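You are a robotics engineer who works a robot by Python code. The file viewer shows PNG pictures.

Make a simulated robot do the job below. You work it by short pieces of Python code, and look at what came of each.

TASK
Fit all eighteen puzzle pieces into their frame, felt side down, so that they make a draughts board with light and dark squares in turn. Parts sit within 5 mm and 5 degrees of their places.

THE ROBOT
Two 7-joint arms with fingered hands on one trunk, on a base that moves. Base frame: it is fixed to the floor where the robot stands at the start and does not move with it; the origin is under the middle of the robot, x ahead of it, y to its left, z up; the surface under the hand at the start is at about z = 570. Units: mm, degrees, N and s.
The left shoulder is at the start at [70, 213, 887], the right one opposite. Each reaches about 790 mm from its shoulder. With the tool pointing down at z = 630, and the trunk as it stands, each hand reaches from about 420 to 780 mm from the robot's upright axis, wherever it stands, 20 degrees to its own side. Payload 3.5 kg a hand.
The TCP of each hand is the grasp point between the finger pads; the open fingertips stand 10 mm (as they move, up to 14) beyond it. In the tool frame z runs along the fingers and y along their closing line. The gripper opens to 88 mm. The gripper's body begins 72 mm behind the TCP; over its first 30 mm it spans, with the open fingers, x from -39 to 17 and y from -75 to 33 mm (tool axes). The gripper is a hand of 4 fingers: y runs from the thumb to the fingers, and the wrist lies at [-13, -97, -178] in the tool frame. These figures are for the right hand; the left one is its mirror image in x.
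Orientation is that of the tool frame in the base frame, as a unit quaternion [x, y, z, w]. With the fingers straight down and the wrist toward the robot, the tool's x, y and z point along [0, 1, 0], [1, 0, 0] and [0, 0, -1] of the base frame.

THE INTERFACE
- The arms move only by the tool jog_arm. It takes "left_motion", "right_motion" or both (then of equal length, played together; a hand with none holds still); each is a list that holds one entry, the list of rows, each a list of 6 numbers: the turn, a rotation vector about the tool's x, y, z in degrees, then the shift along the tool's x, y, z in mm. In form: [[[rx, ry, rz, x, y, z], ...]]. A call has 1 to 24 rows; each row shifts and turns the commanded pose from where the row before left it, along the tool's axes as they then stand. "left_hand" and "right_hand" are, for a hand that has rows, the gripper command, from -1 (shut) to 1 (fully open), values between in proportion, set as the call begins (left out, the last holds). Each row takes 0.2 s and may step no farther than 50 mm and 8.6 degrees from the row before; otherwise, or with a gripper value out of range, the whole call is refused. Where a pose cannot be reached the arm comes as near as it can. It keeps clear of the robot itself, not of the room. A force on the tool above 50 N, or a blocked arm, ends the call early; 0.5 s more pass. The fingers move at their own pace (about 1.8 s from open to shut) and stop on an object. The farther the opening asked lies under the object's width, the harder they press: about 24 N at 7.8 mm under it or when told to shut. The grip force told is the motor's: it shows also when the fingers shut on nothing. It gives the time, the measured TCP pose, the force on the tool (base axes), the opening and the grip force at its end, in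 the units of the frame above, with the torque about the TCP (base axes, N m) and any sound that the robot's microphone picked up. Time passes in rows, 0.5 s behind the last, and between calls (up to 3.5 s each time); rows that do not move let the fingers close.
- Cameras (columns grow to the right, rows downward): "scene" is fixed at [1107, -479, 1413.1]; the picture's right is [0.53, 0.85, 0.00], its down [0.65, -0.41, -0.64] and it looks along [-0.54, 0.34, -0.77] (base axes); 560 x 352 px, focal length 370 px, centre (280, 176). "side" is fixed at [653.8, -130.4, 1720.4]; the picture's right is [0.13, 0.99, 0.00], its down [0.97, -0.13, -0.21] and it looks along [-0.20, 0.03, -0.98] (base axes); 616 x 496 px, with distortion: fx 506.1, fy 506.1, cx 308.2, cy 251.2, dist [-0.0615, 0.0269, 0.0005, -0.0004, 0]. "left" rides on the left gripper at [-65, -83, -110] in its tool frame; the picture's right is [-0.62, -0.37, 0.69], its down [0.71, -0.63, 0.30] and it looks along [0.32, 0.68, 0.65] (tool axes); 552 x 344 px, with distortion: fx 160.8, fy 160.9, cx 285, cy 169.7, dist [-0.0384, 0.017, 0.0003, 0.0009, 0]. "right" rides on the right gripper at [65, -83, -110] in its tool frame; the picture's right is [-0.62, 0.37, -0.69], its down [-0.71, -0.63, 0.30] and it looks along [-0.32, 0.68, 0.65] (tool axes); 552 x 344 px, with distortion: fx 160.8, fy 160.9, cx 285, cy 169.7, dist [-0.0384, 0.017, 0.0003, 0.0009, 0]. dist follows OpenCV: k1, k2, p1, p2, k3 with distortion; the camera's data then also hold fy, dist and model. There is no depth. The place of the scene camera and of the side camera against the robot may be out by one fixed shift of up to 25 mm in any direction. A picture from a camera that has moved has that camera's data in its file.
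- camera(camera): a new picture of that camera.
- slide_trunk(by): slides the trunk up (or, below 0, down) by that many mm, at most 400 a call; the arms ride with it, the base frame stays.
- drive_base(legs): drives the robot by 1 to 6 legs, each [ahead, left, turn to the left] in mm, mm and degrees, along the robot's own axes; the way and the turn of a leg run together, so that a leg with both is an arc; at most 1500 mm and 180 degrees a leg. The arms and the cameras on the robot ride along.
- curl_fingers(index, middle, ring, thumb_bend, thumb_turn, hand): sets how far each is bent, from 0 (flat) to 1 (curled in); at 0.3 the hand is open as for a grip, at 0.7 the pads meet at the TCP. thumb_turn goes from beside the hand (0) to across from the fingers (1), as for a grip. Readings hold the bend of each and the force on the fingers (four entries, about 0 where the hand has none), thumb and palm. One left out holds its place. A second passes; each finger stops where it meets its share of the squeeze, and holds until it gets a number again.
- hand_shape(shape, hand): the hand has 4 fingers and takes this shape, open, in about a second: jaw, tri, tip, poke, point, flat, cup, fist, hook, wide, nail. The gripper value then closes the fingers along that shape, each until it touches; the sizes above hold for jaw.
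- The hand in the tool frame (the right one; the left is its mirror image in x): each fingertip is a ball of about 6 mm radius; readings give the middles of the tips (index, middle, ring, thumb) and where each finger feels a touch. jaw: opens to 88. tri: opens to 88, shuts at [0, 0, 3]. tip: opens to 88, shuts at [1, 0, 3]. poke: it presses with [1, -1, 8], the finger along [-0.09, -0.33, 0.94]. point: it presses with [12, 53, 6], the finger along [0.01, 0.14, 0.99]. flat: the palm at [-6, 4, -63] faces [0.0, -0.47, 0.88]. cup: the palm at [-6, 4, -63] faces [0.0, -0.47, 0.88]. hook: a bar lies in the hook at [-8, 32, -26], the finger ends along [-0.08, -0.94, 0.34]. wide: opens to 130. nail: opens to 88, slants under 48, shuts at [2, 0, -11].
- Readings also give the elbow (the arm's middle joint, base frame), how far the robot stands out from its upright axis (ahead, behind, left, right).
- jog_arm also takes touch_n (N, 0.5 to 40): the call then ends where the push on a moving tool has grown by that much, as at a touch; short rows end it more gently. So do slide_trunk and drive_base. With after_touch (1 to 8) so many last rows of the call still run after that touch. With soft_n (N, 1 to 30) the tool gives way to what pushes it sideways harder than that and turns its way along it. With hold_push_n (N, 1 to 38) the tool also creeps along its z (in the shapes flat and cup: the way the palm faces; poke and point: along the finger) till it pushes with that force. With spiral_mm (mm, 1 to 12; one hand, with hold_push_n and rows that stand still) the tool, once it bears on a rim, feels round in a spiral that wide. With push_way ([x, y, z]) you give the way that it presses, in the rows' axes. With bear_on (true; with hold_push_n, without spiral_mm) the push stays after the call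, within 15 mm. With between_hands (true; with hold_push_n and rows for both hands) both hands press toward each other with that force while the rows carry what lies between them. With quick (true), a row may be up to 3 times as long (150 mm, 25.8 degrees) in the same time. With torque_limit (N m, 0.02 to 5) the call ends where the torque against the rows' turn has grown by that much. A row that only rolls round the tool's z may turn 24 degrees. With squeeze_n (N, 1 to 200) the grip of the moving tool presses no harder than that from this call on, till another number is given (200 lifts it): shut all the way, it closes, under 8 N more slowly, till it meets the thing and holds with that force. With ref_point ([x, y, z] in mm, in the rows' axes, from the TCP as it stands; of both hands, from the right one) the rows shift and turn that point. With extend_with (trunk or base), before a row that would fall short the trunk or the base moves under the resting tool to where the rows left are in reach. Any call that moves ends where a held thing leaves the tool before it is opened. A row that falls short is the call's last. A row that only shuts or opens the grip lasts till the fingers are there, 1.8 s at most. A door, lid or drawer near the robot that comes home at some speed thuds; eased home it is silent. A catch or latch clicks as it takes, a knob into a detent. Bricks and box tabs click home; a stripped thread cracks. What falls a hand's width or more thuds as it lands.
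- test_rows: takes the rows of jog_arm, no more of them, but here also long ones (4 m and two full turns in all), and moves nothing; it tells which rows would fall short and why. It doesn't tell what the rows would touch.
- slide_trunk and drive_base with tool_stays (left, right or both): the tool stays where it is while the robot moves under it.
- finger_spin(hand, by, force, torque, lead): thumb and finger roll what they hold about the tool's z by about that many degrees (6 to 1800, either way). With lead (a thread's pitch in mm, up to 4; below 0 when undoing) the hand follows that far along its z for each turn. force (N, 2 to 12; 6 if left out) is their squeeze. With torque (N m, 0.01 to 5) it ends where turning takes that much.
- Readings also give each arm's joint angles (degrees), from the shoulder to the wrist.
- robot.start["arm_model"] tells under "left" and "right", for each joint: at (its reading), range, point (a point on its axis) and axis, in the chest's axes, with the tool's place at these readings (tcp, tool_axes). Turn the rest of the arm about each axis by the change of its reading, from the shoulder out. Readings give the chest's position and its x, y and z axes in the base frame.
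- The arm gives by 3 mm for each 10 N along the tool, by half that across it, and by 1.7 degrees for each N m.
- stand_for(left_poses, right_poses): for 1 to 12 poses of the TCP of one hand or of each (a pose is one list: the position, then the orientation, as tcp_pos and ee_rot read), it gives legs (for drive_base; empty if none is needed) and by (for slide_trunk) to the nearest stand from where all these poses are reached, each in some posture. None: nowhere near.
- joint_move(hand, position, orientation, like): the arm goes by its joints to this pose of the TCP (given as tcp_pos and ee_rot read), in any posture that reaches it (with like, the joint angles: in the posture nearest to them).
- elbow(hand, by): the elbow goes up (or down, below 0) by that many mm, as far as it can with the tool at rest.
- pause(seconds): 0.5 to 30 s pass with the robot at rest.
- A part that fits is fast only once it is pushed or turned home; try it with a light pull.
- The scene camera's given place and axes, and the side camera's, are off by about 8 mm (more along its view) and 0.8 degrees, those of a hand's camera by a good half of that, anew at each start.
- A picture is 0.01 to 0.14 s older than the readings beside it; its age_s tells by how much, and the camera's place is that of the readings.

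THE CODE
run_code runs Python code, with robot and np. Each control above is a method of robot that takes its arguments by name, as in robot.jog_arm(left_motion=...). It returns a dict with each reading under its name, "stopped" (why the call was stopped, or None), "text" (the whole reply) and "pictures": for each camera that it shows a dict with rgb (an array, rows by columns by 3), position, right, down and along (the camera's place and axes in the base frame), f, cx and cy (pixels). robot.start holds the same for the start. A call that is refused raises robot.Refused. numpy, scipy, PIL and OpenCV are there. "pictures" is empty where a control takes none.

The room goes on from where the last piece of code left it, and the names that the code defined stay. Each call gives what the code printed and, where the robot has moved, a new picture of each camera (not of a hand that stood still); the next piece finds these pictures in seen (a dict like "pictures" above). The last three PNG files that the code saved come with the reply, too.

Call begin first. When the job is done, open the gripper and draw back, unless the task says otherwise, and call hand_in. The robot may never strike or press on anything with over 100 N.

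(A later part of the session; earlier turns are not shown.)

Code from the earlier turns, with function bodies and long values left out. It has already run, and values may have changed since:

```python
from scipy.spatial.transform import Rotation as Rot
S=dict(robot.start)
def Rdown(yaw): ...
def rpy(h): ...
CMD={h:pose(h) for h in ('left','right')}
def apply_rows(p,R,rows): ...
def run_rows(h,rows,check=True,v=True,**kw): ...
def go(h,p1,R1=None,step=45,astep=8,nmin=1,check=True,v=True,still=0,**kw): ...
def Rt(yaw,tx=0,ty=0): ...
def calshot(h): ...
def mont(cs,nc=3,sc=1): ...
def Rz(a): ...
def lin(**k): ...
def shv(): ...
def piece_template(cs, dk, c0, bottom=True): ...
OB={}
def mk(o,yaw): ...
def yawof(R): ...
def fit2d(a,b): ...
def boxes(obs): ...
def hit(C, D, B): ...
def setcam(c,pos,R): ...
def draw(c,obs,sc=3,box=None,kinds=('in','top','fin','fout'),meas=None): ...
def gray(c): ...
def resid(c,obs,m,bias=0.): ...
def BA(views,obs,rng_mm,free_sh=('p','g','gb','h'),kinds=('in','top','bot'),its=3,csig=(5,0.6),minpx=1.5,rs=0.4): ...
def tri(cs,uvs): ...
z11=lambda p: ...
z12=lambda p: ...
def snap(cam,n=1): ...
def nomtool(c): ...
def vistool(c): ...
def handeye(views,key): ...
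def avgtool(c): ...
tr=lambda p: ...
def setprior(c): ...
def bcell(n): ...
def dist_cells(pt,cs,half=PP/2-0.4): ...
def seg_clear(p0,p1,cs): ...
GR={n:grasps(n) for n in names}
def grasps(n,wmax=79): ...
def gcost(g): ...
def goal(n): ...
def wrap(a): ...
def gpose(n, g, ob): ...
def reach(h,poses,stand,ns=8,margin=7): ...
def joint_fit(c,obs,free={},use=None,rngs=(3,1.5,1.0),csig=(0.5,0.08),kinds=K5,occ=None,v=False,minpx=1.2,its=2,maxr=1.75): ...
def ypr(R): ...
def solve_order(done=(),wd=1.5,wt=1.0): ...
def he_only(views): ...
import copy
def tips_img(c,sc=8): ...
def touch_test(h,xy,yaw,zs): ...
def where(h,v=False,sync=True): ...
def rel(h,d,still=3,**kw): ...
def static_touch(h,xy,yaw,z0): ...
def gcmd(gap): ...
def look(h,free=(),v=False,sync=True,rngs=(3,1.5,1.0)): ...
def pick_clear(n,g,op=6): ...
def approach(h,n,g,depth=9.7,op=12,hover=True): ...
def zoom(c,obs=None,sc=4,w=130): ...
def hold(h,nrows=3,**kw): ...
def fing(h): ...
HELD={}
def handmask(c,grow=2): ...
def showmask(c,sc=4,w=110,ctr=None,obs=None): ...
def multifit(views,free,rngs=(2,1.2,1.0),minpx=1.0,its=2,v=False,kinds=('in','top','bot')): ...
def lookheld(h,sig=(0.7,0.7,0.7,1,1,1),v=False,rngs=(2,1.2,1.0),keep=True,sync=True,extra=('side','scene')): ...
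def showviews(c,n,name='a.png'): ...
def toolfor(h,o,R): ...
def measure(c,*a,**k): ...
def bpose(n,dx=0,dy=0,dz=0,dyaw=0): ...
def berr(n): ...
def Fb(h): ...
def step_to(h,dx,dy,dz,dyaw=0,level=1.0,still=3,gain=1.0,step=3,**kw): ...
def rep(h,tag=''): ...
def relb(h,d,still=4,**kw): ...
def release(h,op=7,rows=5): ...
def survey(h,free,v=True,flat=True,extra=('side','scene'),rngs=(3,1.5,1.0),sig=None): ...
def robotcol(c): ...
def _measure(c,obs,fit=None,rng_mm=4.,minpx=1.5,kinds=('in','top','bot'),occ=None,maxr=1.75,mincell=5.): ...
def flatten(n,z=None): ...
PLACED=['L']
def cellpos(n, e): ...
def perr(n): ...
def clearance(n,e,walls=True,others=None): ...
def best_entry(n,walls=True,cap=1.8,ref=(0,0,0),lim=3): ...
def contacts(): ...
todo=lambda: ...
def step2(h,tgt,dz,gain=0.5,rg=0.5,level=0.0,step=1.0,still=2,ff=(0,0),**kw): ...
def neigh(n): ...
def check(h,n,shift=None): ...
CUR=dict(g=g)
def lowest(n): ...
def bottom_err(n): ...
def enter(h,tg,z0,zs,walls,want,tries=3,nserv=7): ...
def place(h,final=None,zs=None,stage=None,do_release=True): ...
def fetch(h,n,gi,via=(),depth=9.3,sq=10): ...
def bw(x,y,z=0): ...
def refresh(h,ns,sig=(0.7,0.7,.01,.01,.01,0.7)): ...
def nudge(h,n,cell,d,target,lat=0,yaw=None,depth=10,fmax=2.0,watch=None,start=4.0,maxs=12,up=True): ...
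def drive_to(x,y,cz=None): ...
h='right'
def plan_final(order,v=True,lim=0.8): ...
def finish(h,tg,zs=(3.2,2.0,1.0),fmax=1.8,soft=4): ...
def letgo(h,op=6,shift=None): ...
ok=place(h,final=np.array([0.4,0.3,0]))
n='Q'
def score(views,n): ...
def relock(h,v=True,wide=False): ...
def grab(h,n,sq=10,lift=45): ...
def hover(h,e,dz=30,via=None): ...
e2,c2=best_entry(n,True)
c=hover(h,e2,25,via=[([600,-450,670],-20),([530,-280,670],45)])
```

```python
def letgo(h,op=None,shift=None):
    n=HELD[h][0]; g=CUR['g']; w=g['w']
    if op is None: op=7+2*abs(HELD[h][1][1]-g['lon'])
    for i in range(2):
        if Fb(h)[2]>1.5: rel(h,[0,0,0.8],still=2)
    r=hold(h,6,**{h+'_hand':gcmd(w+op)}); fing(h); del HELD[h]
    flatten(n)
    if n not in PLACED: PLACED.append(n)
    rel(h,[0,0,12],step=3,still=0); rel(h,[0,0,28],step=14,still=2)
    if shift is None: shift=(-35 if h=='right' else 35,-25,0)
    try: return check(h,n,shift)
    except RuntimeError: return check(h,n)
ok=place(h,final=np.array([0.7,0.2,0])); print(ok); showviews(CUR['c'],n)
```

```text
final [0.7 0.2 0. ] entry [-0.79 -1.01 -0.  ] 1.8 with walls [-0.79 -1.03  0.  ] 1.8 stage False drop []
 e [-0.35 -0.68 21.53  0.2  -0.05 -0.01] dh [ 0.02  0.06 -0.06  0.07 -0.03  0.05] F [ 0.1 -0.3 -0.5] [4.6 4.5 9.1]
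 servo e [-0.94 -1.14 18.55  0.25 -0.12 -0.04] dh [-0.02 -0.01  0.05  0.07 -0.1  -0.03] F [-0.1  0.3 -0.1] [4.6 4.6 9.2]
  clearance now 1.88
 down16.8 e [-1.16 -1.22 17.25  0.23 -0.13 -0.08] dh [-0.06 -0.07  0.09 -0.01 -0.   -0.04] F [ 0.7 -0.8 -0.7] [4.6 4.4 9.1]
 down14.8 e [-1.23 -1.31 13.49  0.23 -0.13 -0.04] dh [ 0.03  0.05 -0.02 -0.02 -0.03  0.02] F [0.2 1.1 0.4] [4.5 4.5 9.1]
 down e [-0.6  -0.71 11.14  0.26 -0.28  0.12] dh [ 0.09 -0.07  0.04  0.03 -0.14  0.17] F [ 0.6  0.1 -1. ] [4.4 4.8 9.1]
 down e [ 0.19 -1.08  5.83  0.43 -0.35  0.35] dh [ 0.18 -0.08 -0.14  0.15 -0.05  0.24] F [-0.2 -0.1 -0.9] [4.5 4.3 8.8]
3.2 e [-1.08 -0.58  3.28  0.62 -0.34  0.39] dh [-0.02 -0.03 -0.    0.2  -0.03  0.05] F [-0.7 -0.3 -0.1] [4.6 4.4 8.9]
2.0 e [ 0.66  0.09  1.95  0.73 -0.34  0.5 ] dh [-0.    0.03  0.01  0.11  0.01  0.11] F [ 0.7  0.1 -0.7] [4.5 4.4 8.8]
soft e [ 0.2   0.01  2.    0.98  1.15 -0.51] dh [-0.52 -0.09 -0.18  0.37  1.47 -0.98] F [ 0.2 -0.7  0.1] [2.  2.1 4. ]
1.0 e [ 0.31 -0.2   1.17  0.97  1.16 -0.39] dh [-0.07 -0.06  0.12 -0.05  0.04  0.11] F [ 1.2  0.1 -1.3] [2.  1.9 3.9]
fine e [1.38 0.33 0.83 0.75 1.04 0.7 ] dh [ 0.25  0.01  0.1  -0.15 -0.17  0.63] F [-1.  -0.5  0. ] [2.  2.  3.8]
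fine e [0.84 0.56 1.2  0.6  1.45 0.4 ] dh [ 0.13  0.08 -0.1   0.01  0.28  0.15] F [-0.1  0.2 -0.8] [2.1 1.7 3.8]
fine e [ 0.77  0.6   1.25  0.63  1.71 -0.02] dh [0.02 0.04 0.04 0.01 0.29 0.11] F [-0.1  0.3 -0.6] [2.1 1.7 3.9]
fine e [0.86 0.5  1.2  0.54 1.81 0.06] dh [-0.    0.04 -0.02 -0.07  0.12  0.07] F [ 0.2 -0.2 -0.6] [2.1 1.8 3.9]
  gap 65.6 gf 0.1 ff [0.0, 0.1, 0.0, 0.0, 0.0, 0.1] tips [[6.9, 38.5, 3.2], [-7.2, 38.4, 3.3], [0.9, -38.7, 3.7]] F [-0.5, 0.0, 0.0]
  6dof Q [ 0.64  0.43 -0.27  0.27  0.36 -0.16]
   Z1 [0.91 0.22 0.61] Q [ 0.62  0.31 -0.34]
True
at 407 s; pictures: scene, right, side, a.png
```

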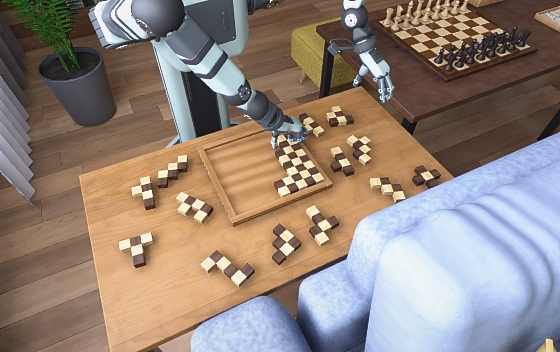

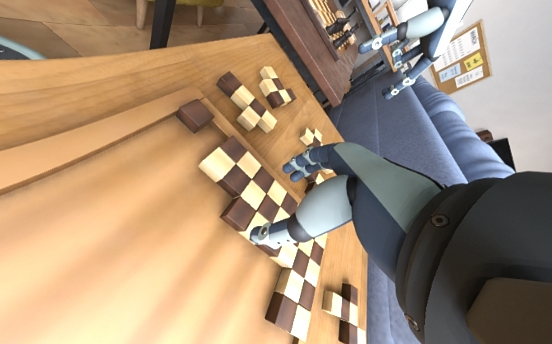

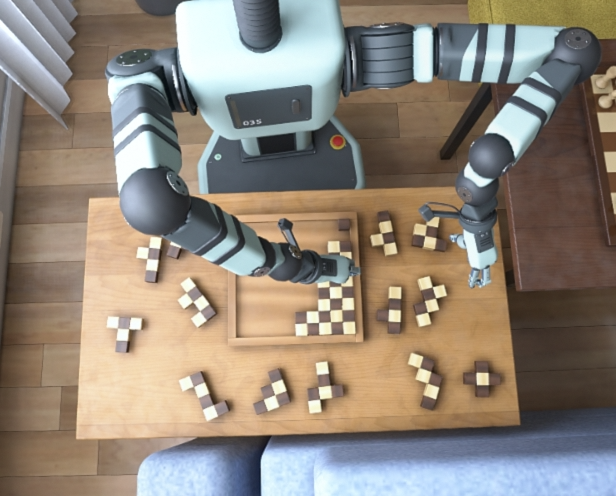

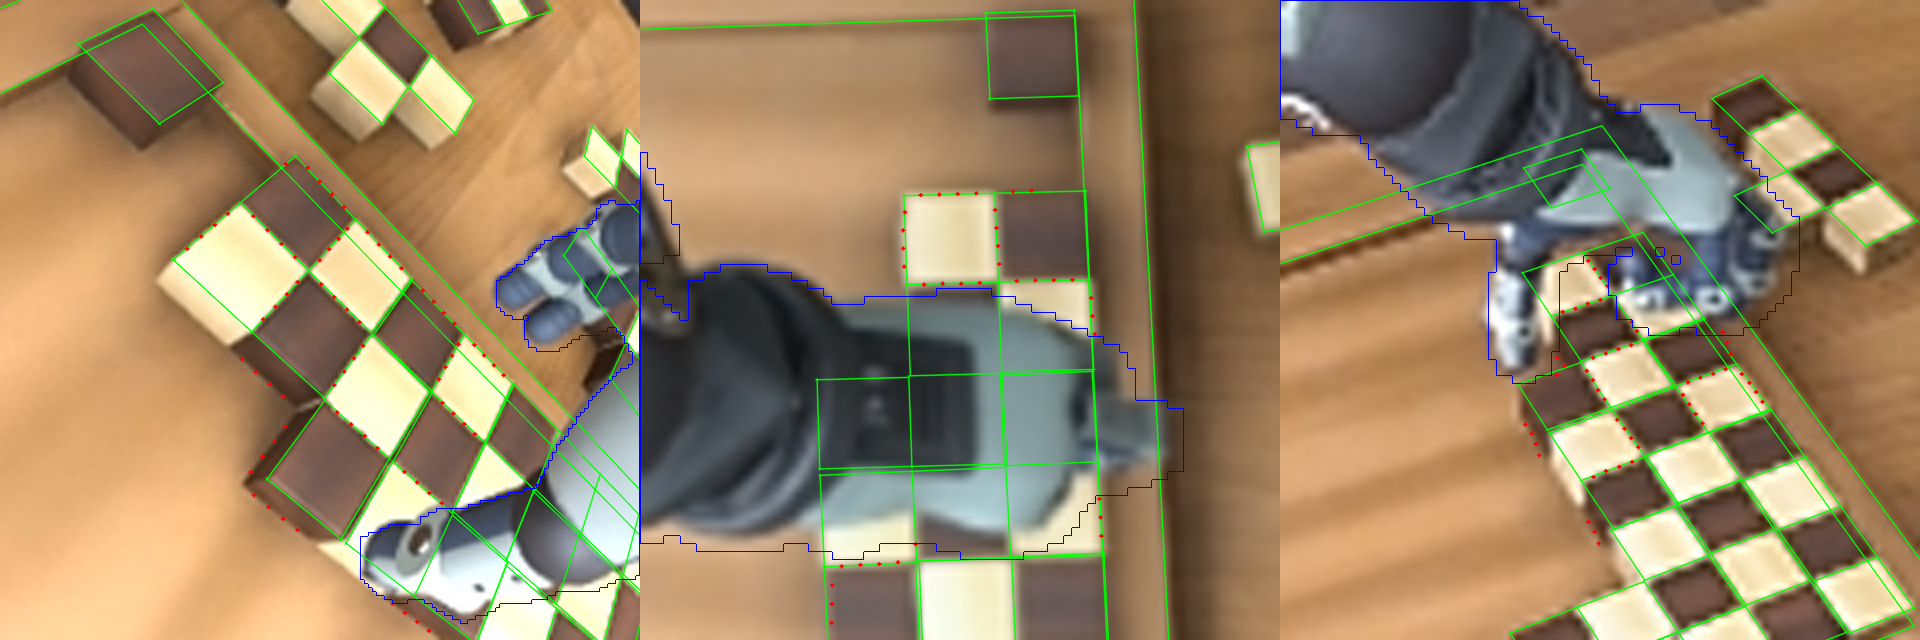

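```python
go('right',[480,-250,700],Rdown(50),v=False); go('right',[520,-520,720],Rdown(10),v=False)
h='left'; n='R'; c=fetch(h,n,2); showviews(c,n)
e2,c2=best_entry(n,True); print(e2,c2)
c=hover(h,e2,25,via=[([430,80,670],-60)]); showviews(c,n,'b.png')
```

```text
clear (np.float64(46.3), 'H')
above err [ 0.04  0.22 -0.97] -0.09 gap 82.8
at err [-0.41  0.71  0.08] [-0.07  0.06  0.02] [0.0, 0.1, 0.0, 0.1, 0.0, 0.0]
  gap 70.1 gf 10.5 ff [5.1, 5.9, 0.0, 0.1, 10.9, 0.0] tips [[-7.2, 44.1, 2.5], [7.4, 43.5, 2.8], [0.5, -40.8, 2.0]] F [0.1, 0.0, 0.7]
  relock [40.5 40.5 40.5 40.5] d(tool) [-0.31  0.31 -1.07  0.2  -0.84 -0.21] in hand [-1.17  9.6   0.2 ] tilt [ 0.41 -0.73]
  gap 71.2 gf 9.9 ff [5.2, 4.7, 0.0, 0.1, 9.9, 0.0] tips [[-7.6, 43.1, 2.8], [7.4, 43.5, 2.8], [-1.5, -41.3, 2.3]] F [-0.6, 0.8, -0.4]
[131.3, 119.0, 46.5, 140.7, 62.3, 19.9, -90.8]
[ 0.26 -0.95 -0.  ] 1.1175581920406796
  relock [27.5 27.5 11.5 27.5] d(tool) [ 0.27  0.56  0.24 -0.48  0.08 -0.39] in hand [-0.9  10.16  0.44] tilt [-0.42 -0.49]
[117.9, 47.7, 38.7, 137.5, 20.4, -2.6, -108.9]
hover e [-0.64 -1.11 23.8  -0.34  0.19  0.29] dh [ 0.05 -0.08 -0.18 -0.16  0.03  0.16] F [-0.2 -0.4 -0.5] [ 5.4  5.4 10.8]
at 427 s; pictures: scene, right, left, side, a.png, b.png
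```

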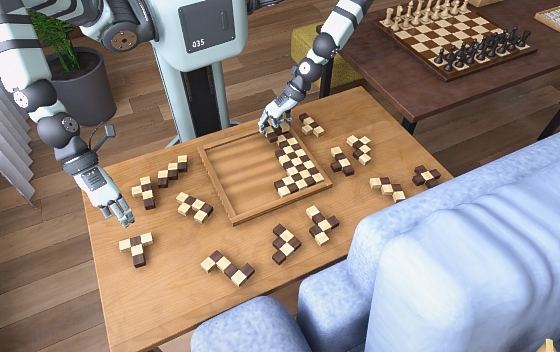

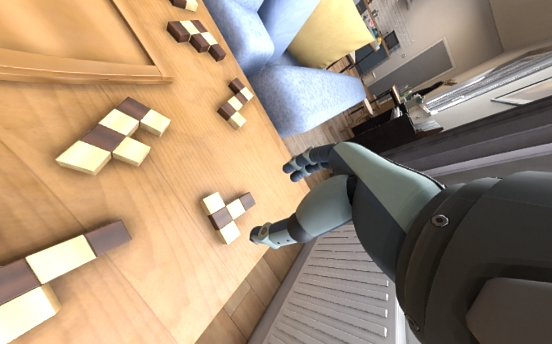

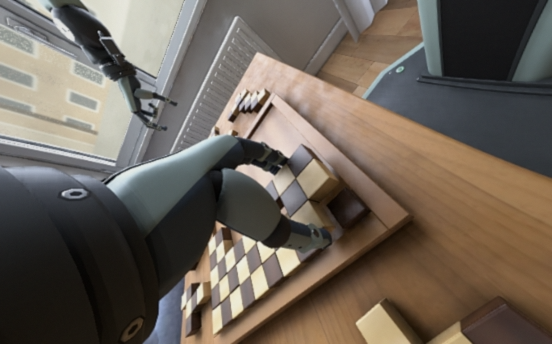

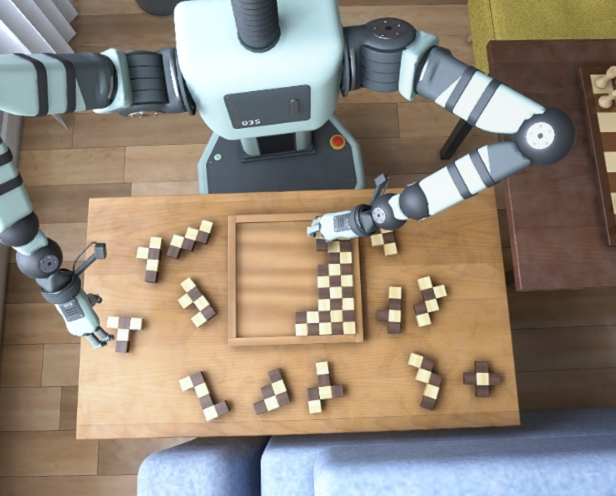

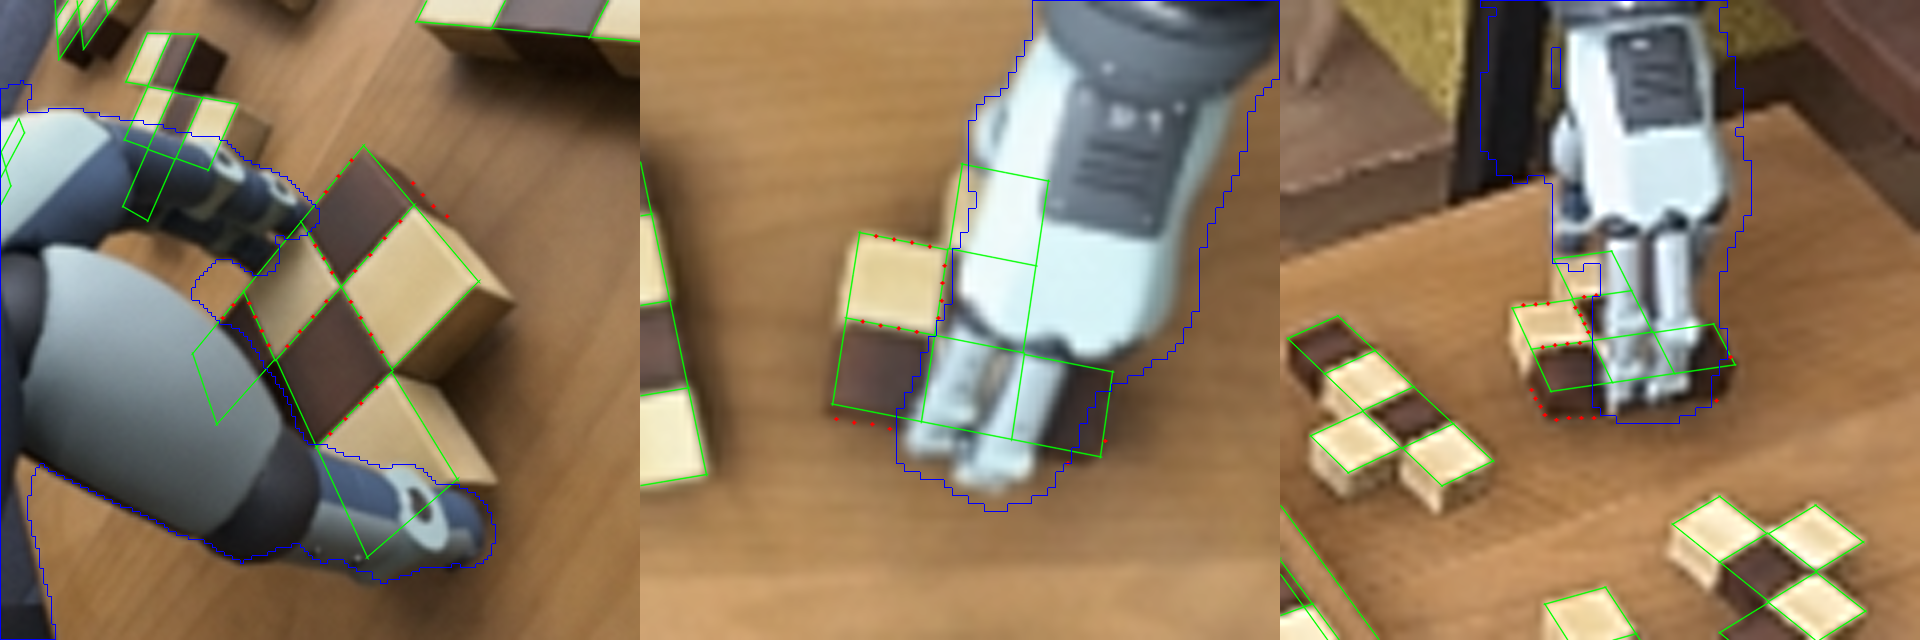

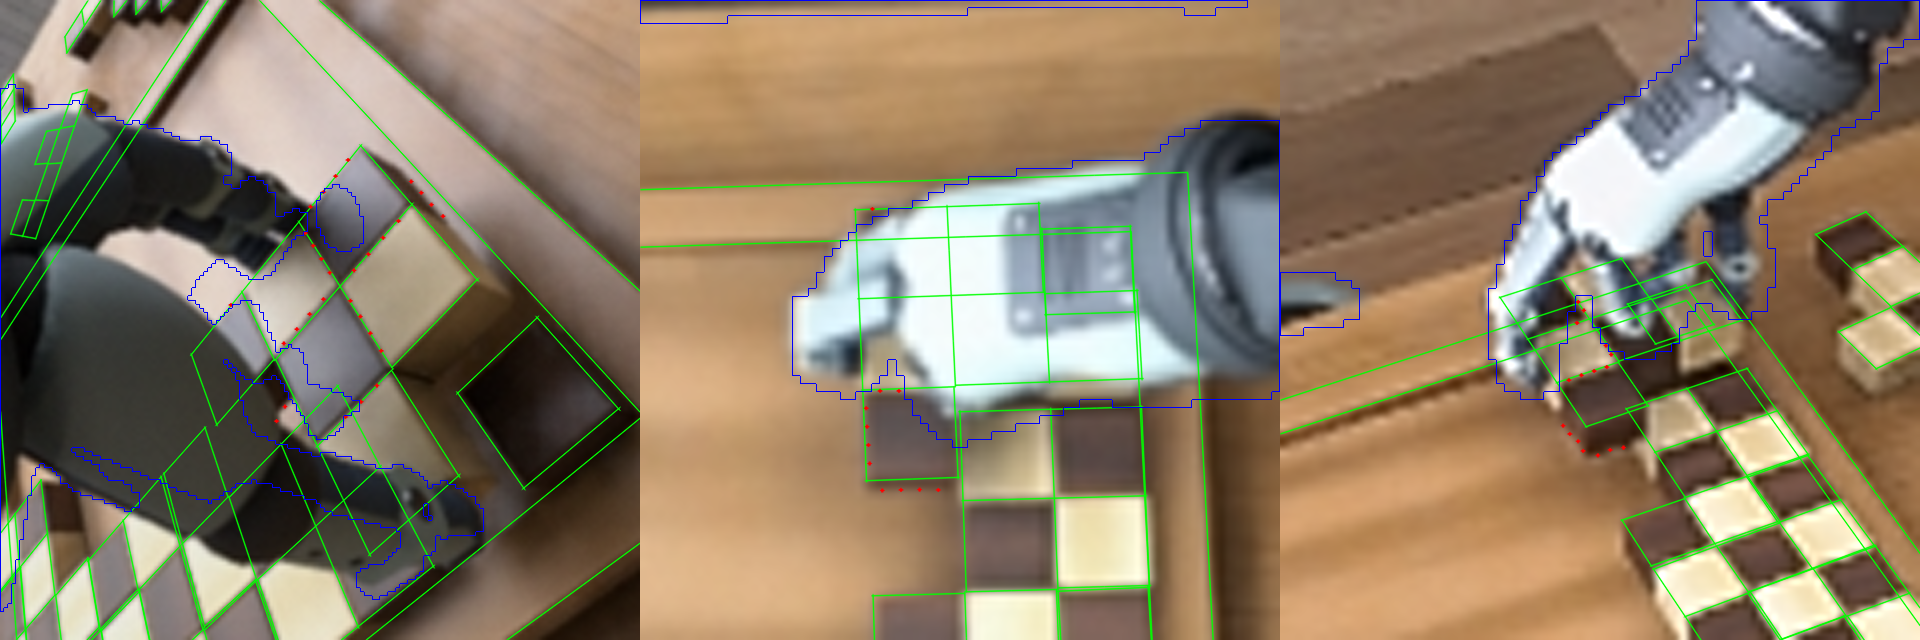

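```python
print(S['left_elbow'],S['right_elbow'])
ok=place(h,final=np.array([0.0,0.3,0])); print(ok); showviews(CUR['c'],n)
```

```text
[365.3, 272.9, 999.8] [258.8, -538.2, 1138.0]
final [0.  0.3 0. ] entry [ 0.26 -0.95  0.  ] 1.12 with walls [ 0.26 -0.95  0.  ] 1.12 stage False drop []
 e [ 0.51  0.01 19.13  0.34 -1.12 -0.46] dh [ 0.14  0.2  -0.39  0.1  -1.26 -0.26] F [-0.5  0.1 -0.4] [5.1 4.7 9.8]
 servo e [ 0.02 -0.67 19.57 -0.08 -1.03 -0.06] dh [ 0.04  0.01  0.08 -0.21 -0.56 -0.06] F [ 1.4 -0.5  0.1] [5.1 4.6 9.8]
  clearance now 1.02
 down16.8 e [ 0.15 -1.17 17.18  0.02 -1.05  0.04] dh [ 0.02  0.09  0.04  0.01 -0.05  0.09] F [-0.6  0.8  0.1] [5.1 4.7 9.8]
 down14.8 e [ 0.65 -0.71 14.22  0.15 -1.13 -0.46] dh [ 0.19 -0.16  0.05  0.17 -0.1  -0.45] F [-0.1  0.2  0. ] [ 5.   5.2 10.2]
 down e [-0.2  -0.87 11.14  0.04 -1.68 -0.62] dh [ 0.08 -0.02  0.   -0.16 -0.53 -0.16] F [-0.2 -0.  -0.2] [4.9 4.8 9.8]
 down e [-0.09 -1.87  5.6  -0.43 -1.02  1.23] dh [-0.23 -0.51  0.11 -0.5   0.61  1.35] F [-0.5 -0.  -1.1] [ 5.8  5.5 11.3]
3.2 e [ 0.04 -0.19  2.79 -0.57 -1.3   0.52] dh [ 0.41  0.27 -0.32 -0.19 -0.32 -0.23] F [1.2 0.  0. ] [4.8 4.5 9.5]
2.0 e [ 0.86 -0.37  2.14 -0.65 -1.17 -0.3 ] dh [-0.09  0.02  0.09 -0.1   0.07 -0.31] F [-1.1 -0.1 -0.5] [4.8 4.6 9.4]
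soft e [ 0.66 -0.2   2.   -0.65 -1.09 -0.5 ] dh [ 0.03  0.2  -0.33  0.04  0.06 -0.18] F [-0.7  0.3 -0.1] [2.5 2.2 4.7]
1.0 e [ 0.53 -0.19  1.54 -0.58 -0.53 -0.46] dh [-0.07 -0.19  0.2   0.13  0.55  0.01] F [ 0.   0.6 -0.4] [2.3 2.3 4.5]
fine e [-0.37  0.42  1.01 -0.43 -0.43  0.07] dh [0.05 0.08 0.06 0.1  0.05 0.01] F [-0.2 -1.   0. ] [2.5 2.1 4.2]
fine e [ 0.11  0.3   1.31 -0.31 -0.63 -0.  ] dh [-0.11  0.09 -0.08  0.08 -0.17 -0.09] F [-0.1 -0.5  0.1] [2.4 2.  4.5]
  gap 80.0 gf 0.1 ff [0.0, 0.0, 0.0, 0.0, 0.0, 0.1] tips [[-7.3, 48.8, 2.9], [8.7, 48.2, 3.5], [-1.4, -49.4, 1.1]] F [0.3, -0.8, 0.4]
  6dof R [ 0.29  0.97 -0.34 -0.61 -0.66  0.01]
   Q [ 1.15  0.26 -0.75] R [ 0.33  1.15 -0.12]
True
at 448 s; pictures: scene, left, side, a.png
```

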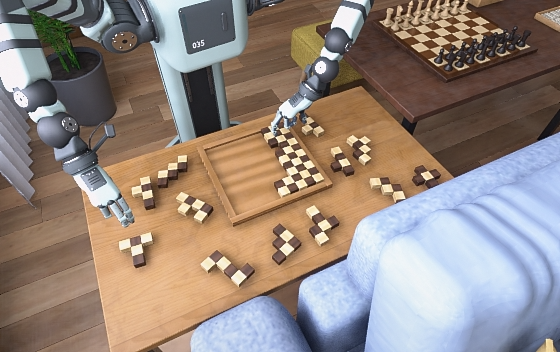

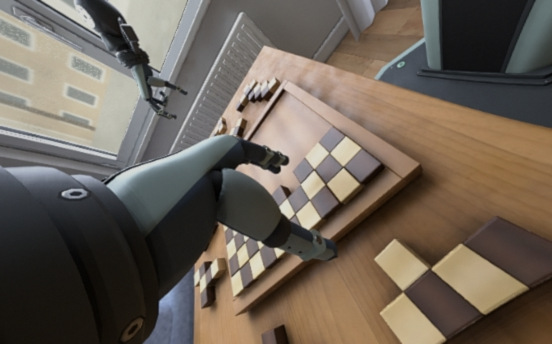

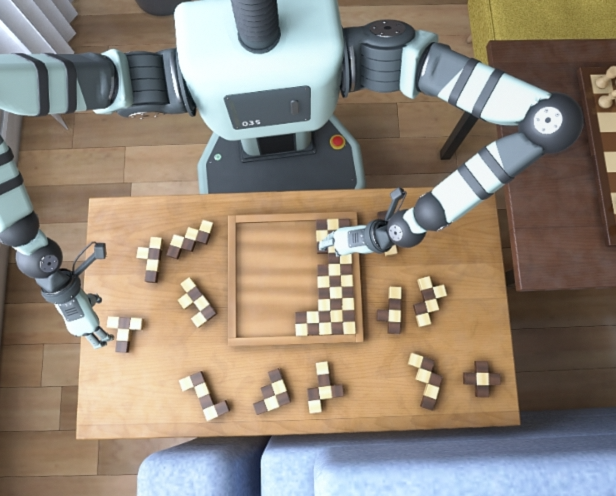

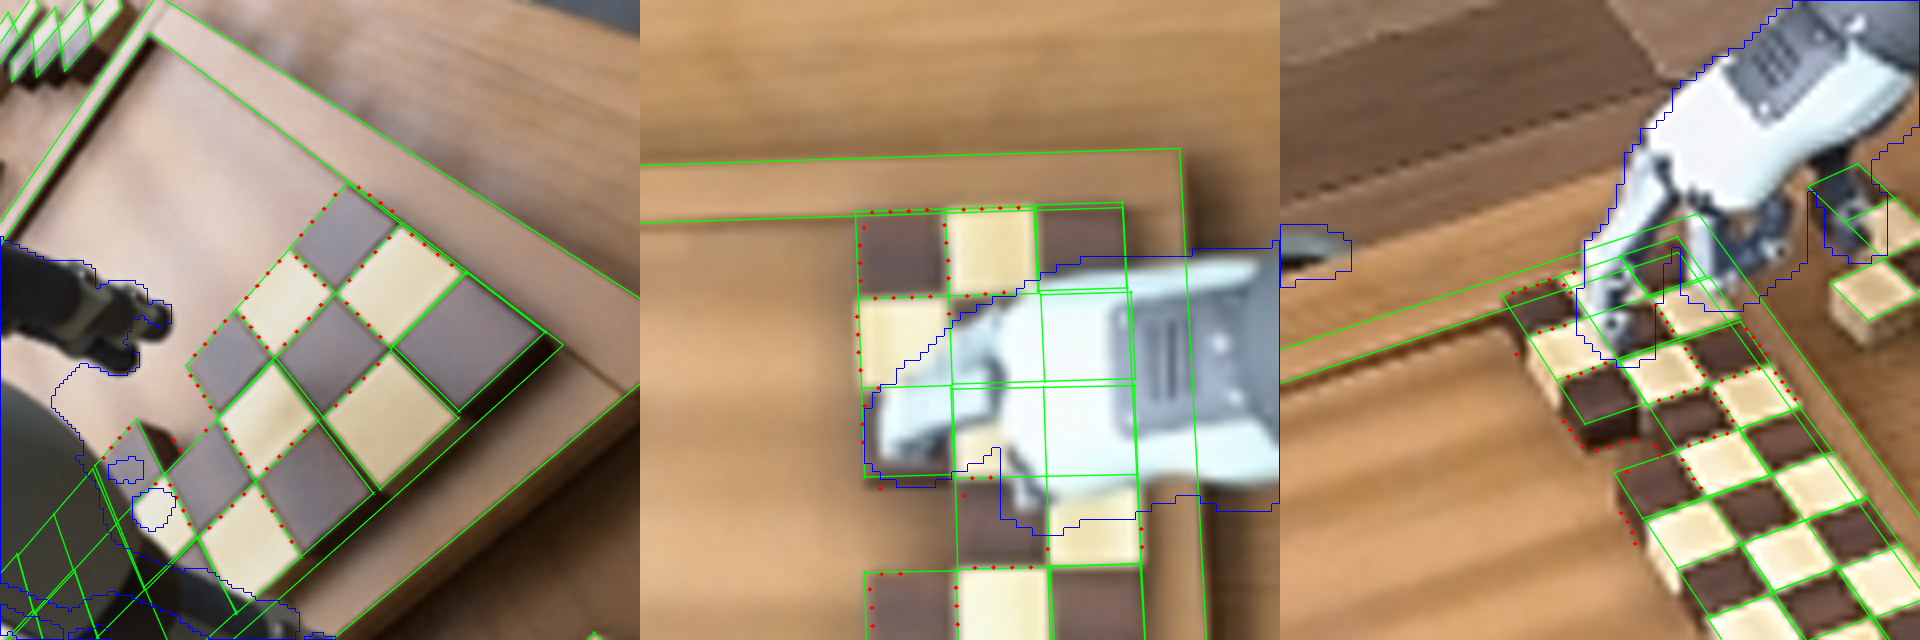

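```python
go('left',[470,100,700],Rdown(-50),v=False); go('left',[540,220,740],Rdown(0),v=False); print(S['left_elbow'])
drive_to(0,-140)
h='right'; n='T'; c=fetch(h,n,0,via=[([500,-520,680],45)]); showviews(c,n)
e2,c2=best_entry(n,True); print(e2,c2)
c=hover(h,e2,25,via=[([460,-330,670],40)]); showviews(c,n,'b.png')
```

```text
[210.4, 357.8, 977.0]
base [0.8, -139.6, -0.0] None
clear (99, None)
above err [1.41 0.33 0.05] -0.01 gap 37.2
at err [-0.09  0.69  0.05] [-0.12 -0.11  0.06] [0.0, 0.0, 0.1, 0.1, 0.1, 0.1]
  gap 22.1 gf 10.1 ff [4.4, 4.2, 0.1, 0.1, 8.6, 0.0] tips [[6.8, 15.5, 3.5], [-6.7, 15.2, 2.3], [0.6, -16.6, 1.6]] F [-0.7, 0.9, 0.5]
  relock [28.9 28.9 10.6 28.9] d(tool) [-0.35  0.69  0.56 -0.26 -1.4  -0.02] in hand [12.84  0.    0.98] tilt [-1.47 -0.01]
  gap 22.1 gf 10.4 ff [4.2, 4.3, 0.0, 0.1, 8.6, 0.1] tips [[6.8, 15.5, 3.5], [-6.7, 15.2, 2.3], [0.6, -16.6, 1.6]] F [0.3, 0.7, 0.6]
[97.5, 41.4, 15.3, 42.5, -34.9, -67.3, -85.1]
[0.84 0.   0.  ] 1.8000182991897664
  relock [23.  23.  21.8 23. ] d(tool) [ 0.28 -0.2  -0.71 -0.53 -0.06  0.34] in hand [13.12 -0.19  0.28] tilt [-0.24 -0.38]
[119.7, -17.0, 57.0, 122.4, 68.2, 20.1, 52.2]
hover e [ 1.9   1.02 25.32  0.29  0.19 -0.13] dh [ 0.02 -0.2  -0.05  0.09  0.21  0.18] F [-0.7  0.   1. ] [4.2 3.9 8.1]
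at 484 s; pictures: scene, right, left, side, a.png, b.png
```

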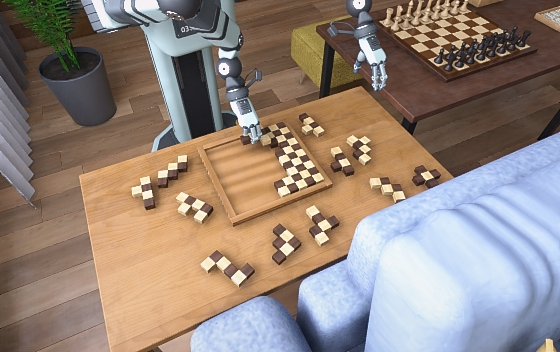

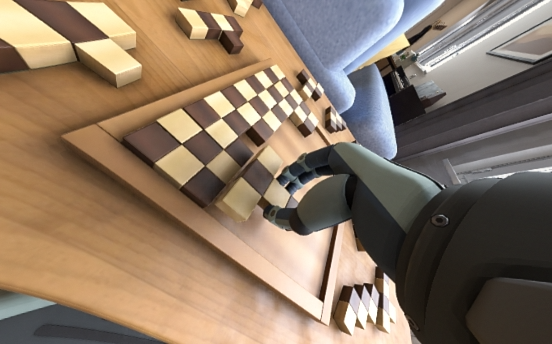

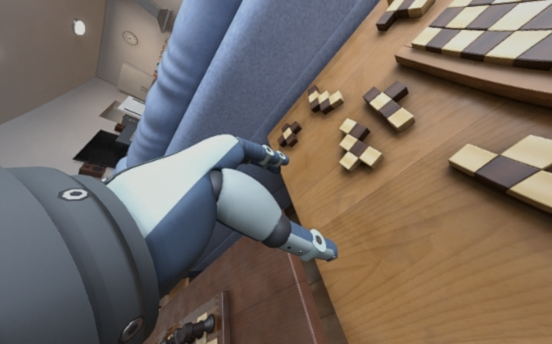

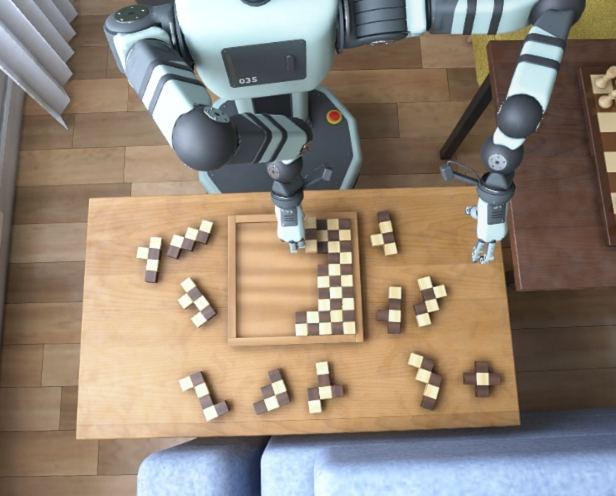

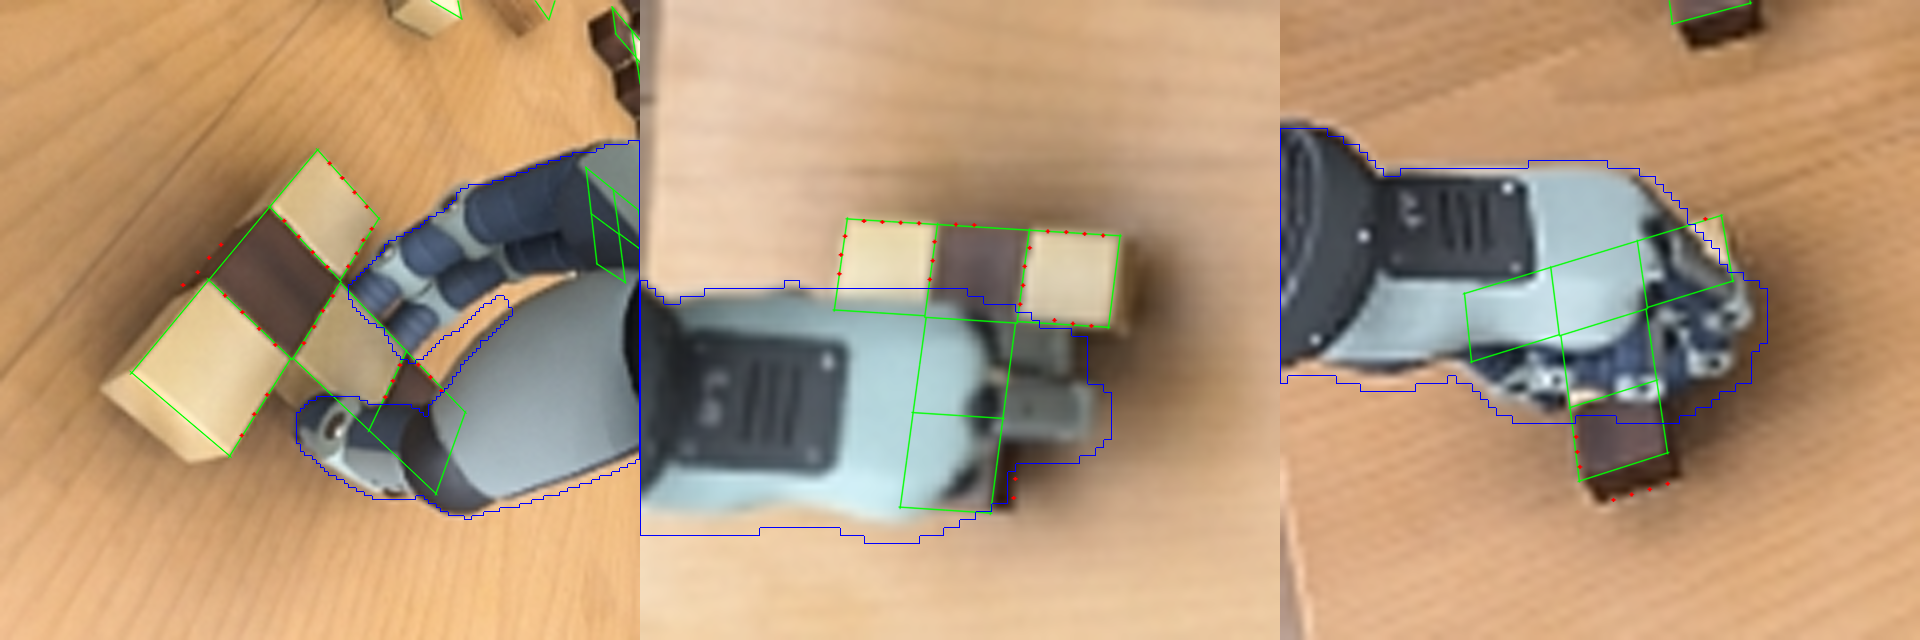

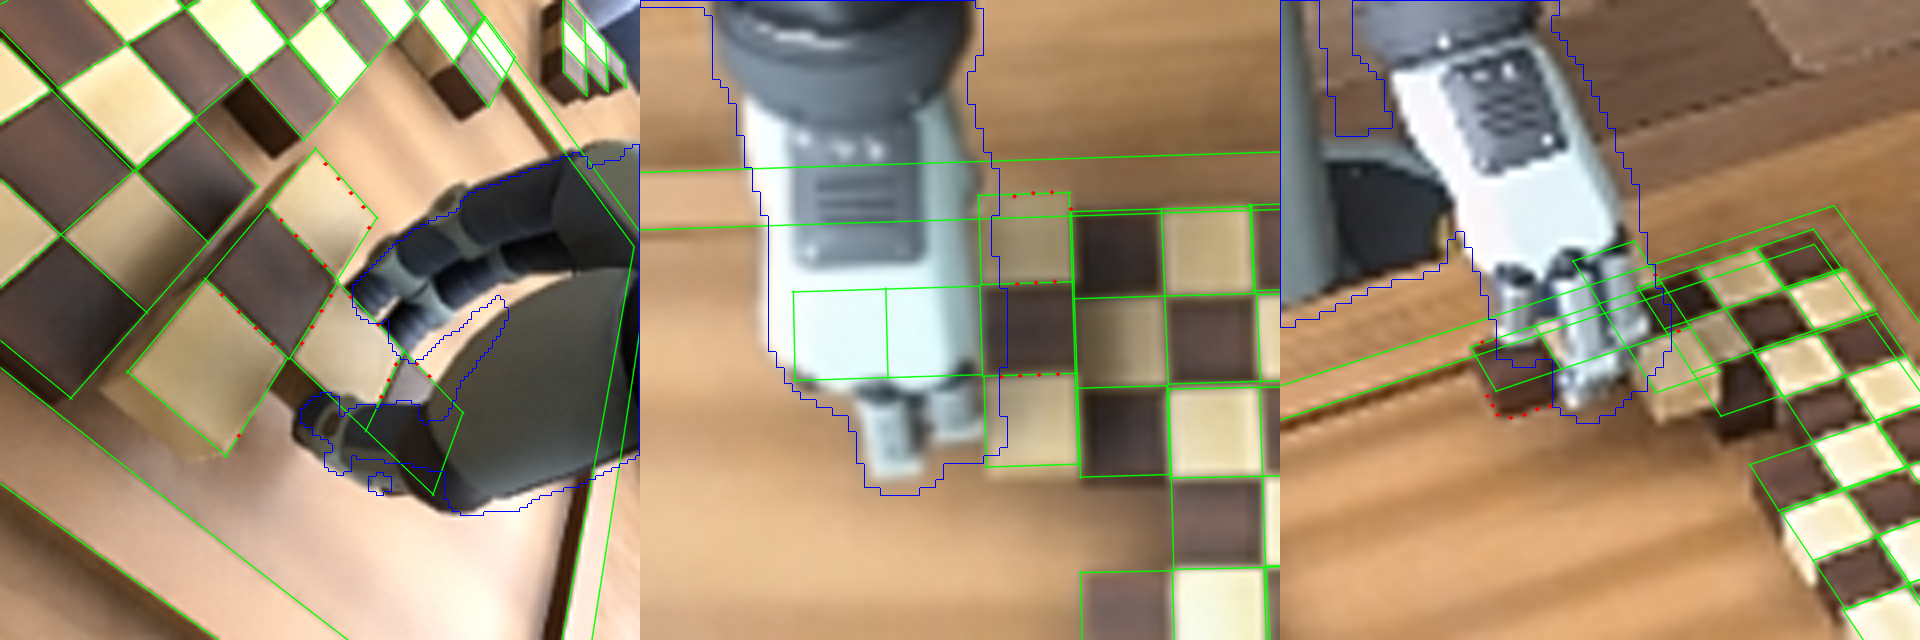

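```python
ok=place(h,final=np.array([0.3,0.7,0])); print(ok); showviews(CUR['c'],n)
plan_final(todo())
for i,g in enumerate(GR['Y1']): print(i,g['ui']*90,round(g['w']),round(g['lat']),round(g['lon']),round(g['py']),round(g['ly']),g['blk'],''.join('#' if x else '.' for x in g['rp']),''.join('#' if x else '.' for x in g['rl']),pick_clear('Y1',g))
```

```text
final [0.3 0.7 0. ] entry [0.3  0.12 0.  ] 1.8 with walls [0.84 0.12 0.  ] 1.8 stage False drop []
 e [ 0.76 -0.49 20.15 -0.15  0.19  0.48] dh [-0.36 -0.16 -0.21 -0.44  0.07  0.61] F [ 0.1  0.5 -0.2] [3.9 4.3 8.4]
  clearance now 1.43
 down16.8 e [ 1.22  0.14 17.29 -0.02  0.33  0.1 ] dh [ 0.19 -0.05  0.17  0.12  0.05 -0.38] F [-1.5 -0.2 -0.6] [4.6 4.2 8.8]
 down14.8 e [ 2.25  0.7  14.65  0.12  0.34  0.1 ] dh [-0.02  0.08  0.04  0.14  0.    0.02] F [ 0.2  0.4 -1.2] [4.6 4.3 8.8]
 down e [ 1.16  0.65 10.62  0.21  0.1   0.04] dh [-0.05  0.03  0.05  0.08 -0.22 -0.06] F [ 0.5  0.  -0.9] [4.6 4.2 8.8]
 down e [1.   0.18 6.47 0.24 0.   0.04] dh [-0.01  0.02  0.01  0.01 -0.1  -0.04] F [-0.5 -0.3  0. ] [4.6 4.2 8.7]
3.2 e [ 0.29  0.45  3.01  0.25 -0.08  0.03] dh [-0.04  0.01  0.05  0.03 -0.09  0.04] F [ 0.4 -0.4 -0.2] [4.6 4.2 8.6]
2.0 e [-0.14  0.77  2.27  0.21 -0.22 -0.31] dh [ 0.23  0.05 -0.06 -0.08 -0.12 -0.38] F [-1.2 -0.6 -0.8] [4.8 4.2 9. ]
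soft e [-0.61  0.78  1.96 -0.06 -0.29 -0.4 ] dh [-0.58  0.04 -0.38 -0.27 -0.04 -0.04] F [-0.7  0.1 -0.7] [2.1 2.1 4. ]
1.0 e [ 0.79  1.17  0.87  0.55 -0.08 -0.35] dh [ 0.16  0.13  0.36  0.7   0.09 -0.45] F [ 0.2 -0.1 -0.4] [1.8 2.1 4. ]
fine e [ 0.48  1.15  0.43  0.19 -0.26 -0.02] dh [-0.23 -0.11 -0.33 -0.38 -0.16  0.3 ] F [0.2 0.1 0.1] [1.8 2.1 3.8]
fine e [ 0.24  0.1   1.52 -0.31 -0.33  0.03] dh [ 0.02  0.01 -0.28 -0.5  -0.02  0.07] F [-0.9  0.4 -0.5] [1.9 2.1 3.8]
fine e [-0.45  0.4   0.78 -0.47 -0.44  0.13] dh [-0.01 -0.03  0.05 -0.15 -0.08  0.08] F [ 0.1 -0.8 -0.5] [1.8 2.1 3.8]
fine e [ 0.55  0.84  0.49 -0.28 -0.44  0.23] dh [ 0.05 -0.02  0.09  0.17 -0.03  0.11] F [-0.6 -0.1  0.2] [1.8 2.  3.7]
  gap 32.2 gf 0.0 ff [0.0, 0.0, 0.0, 0.1, 0.1, 0.1] tips [[7.4, 23.3, 3.5], [-6.8, 22.8, 3.2], [-0.6, -24.2, 3.3]] F [0.2, -0.1, 0.0]
  6dof T [ 0.31  0.94 -0.04  0.11 -0.1   0.43]
   R [ 0.41  0.88 -0.23] T [0.31 0.95 0.42]
True
Y1 (-0.0,-0.0) t 1.1 1.6 | K (-0.3,-0.1) t 0.8 1.6 | W (-0.4,0.7) t 1.6 0.9 | S (-0.4,-0.1) t 1.6 1.6 | F (-0.0,-0.0) t 0.8 0.7 | A (0.1,0.6) t 1.1 1.6 | Y3 (-0.4,-0.0) t 1.6 1.2 | X (-0.4,-0.0) t 1.6 1.6 | Y2 (-0.4,-0.0) t 1.1 0.9 | H (-0.0,-0.0) t 1.1 1.2 | M (-0.0,-0.0) t 0.9 0.8
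0 180 51 -4 8 78 174 frozenset({'W'}) ######## #######. (np.float64(-1.8), 'W')
1 180 25 11 -5 78 174 frozenset({'T'}) ######## ######.. (np.float64(6.3), 'W')
2 0 51 10 -8 -102 -6 frozenset({'W', 'K'}) ######## #.##...# (np.float64(-2.2), 'W')
3 0 51 12 -8 -102 -6 frozenset({'W'}) ######## #.##...# (np.float64(-1.7), 'W')
4 0 25 -19 5 -102 -6 frozenset({'T'}) ######## #.#....# (np.float64(21.6), 'W')
5 180 25 -31 -5 78 174 frozenset({'W'}) ######.# #######. (np.float64(0.7), 'W')
at 517 s; pictures: scene, right, side, a.png
```

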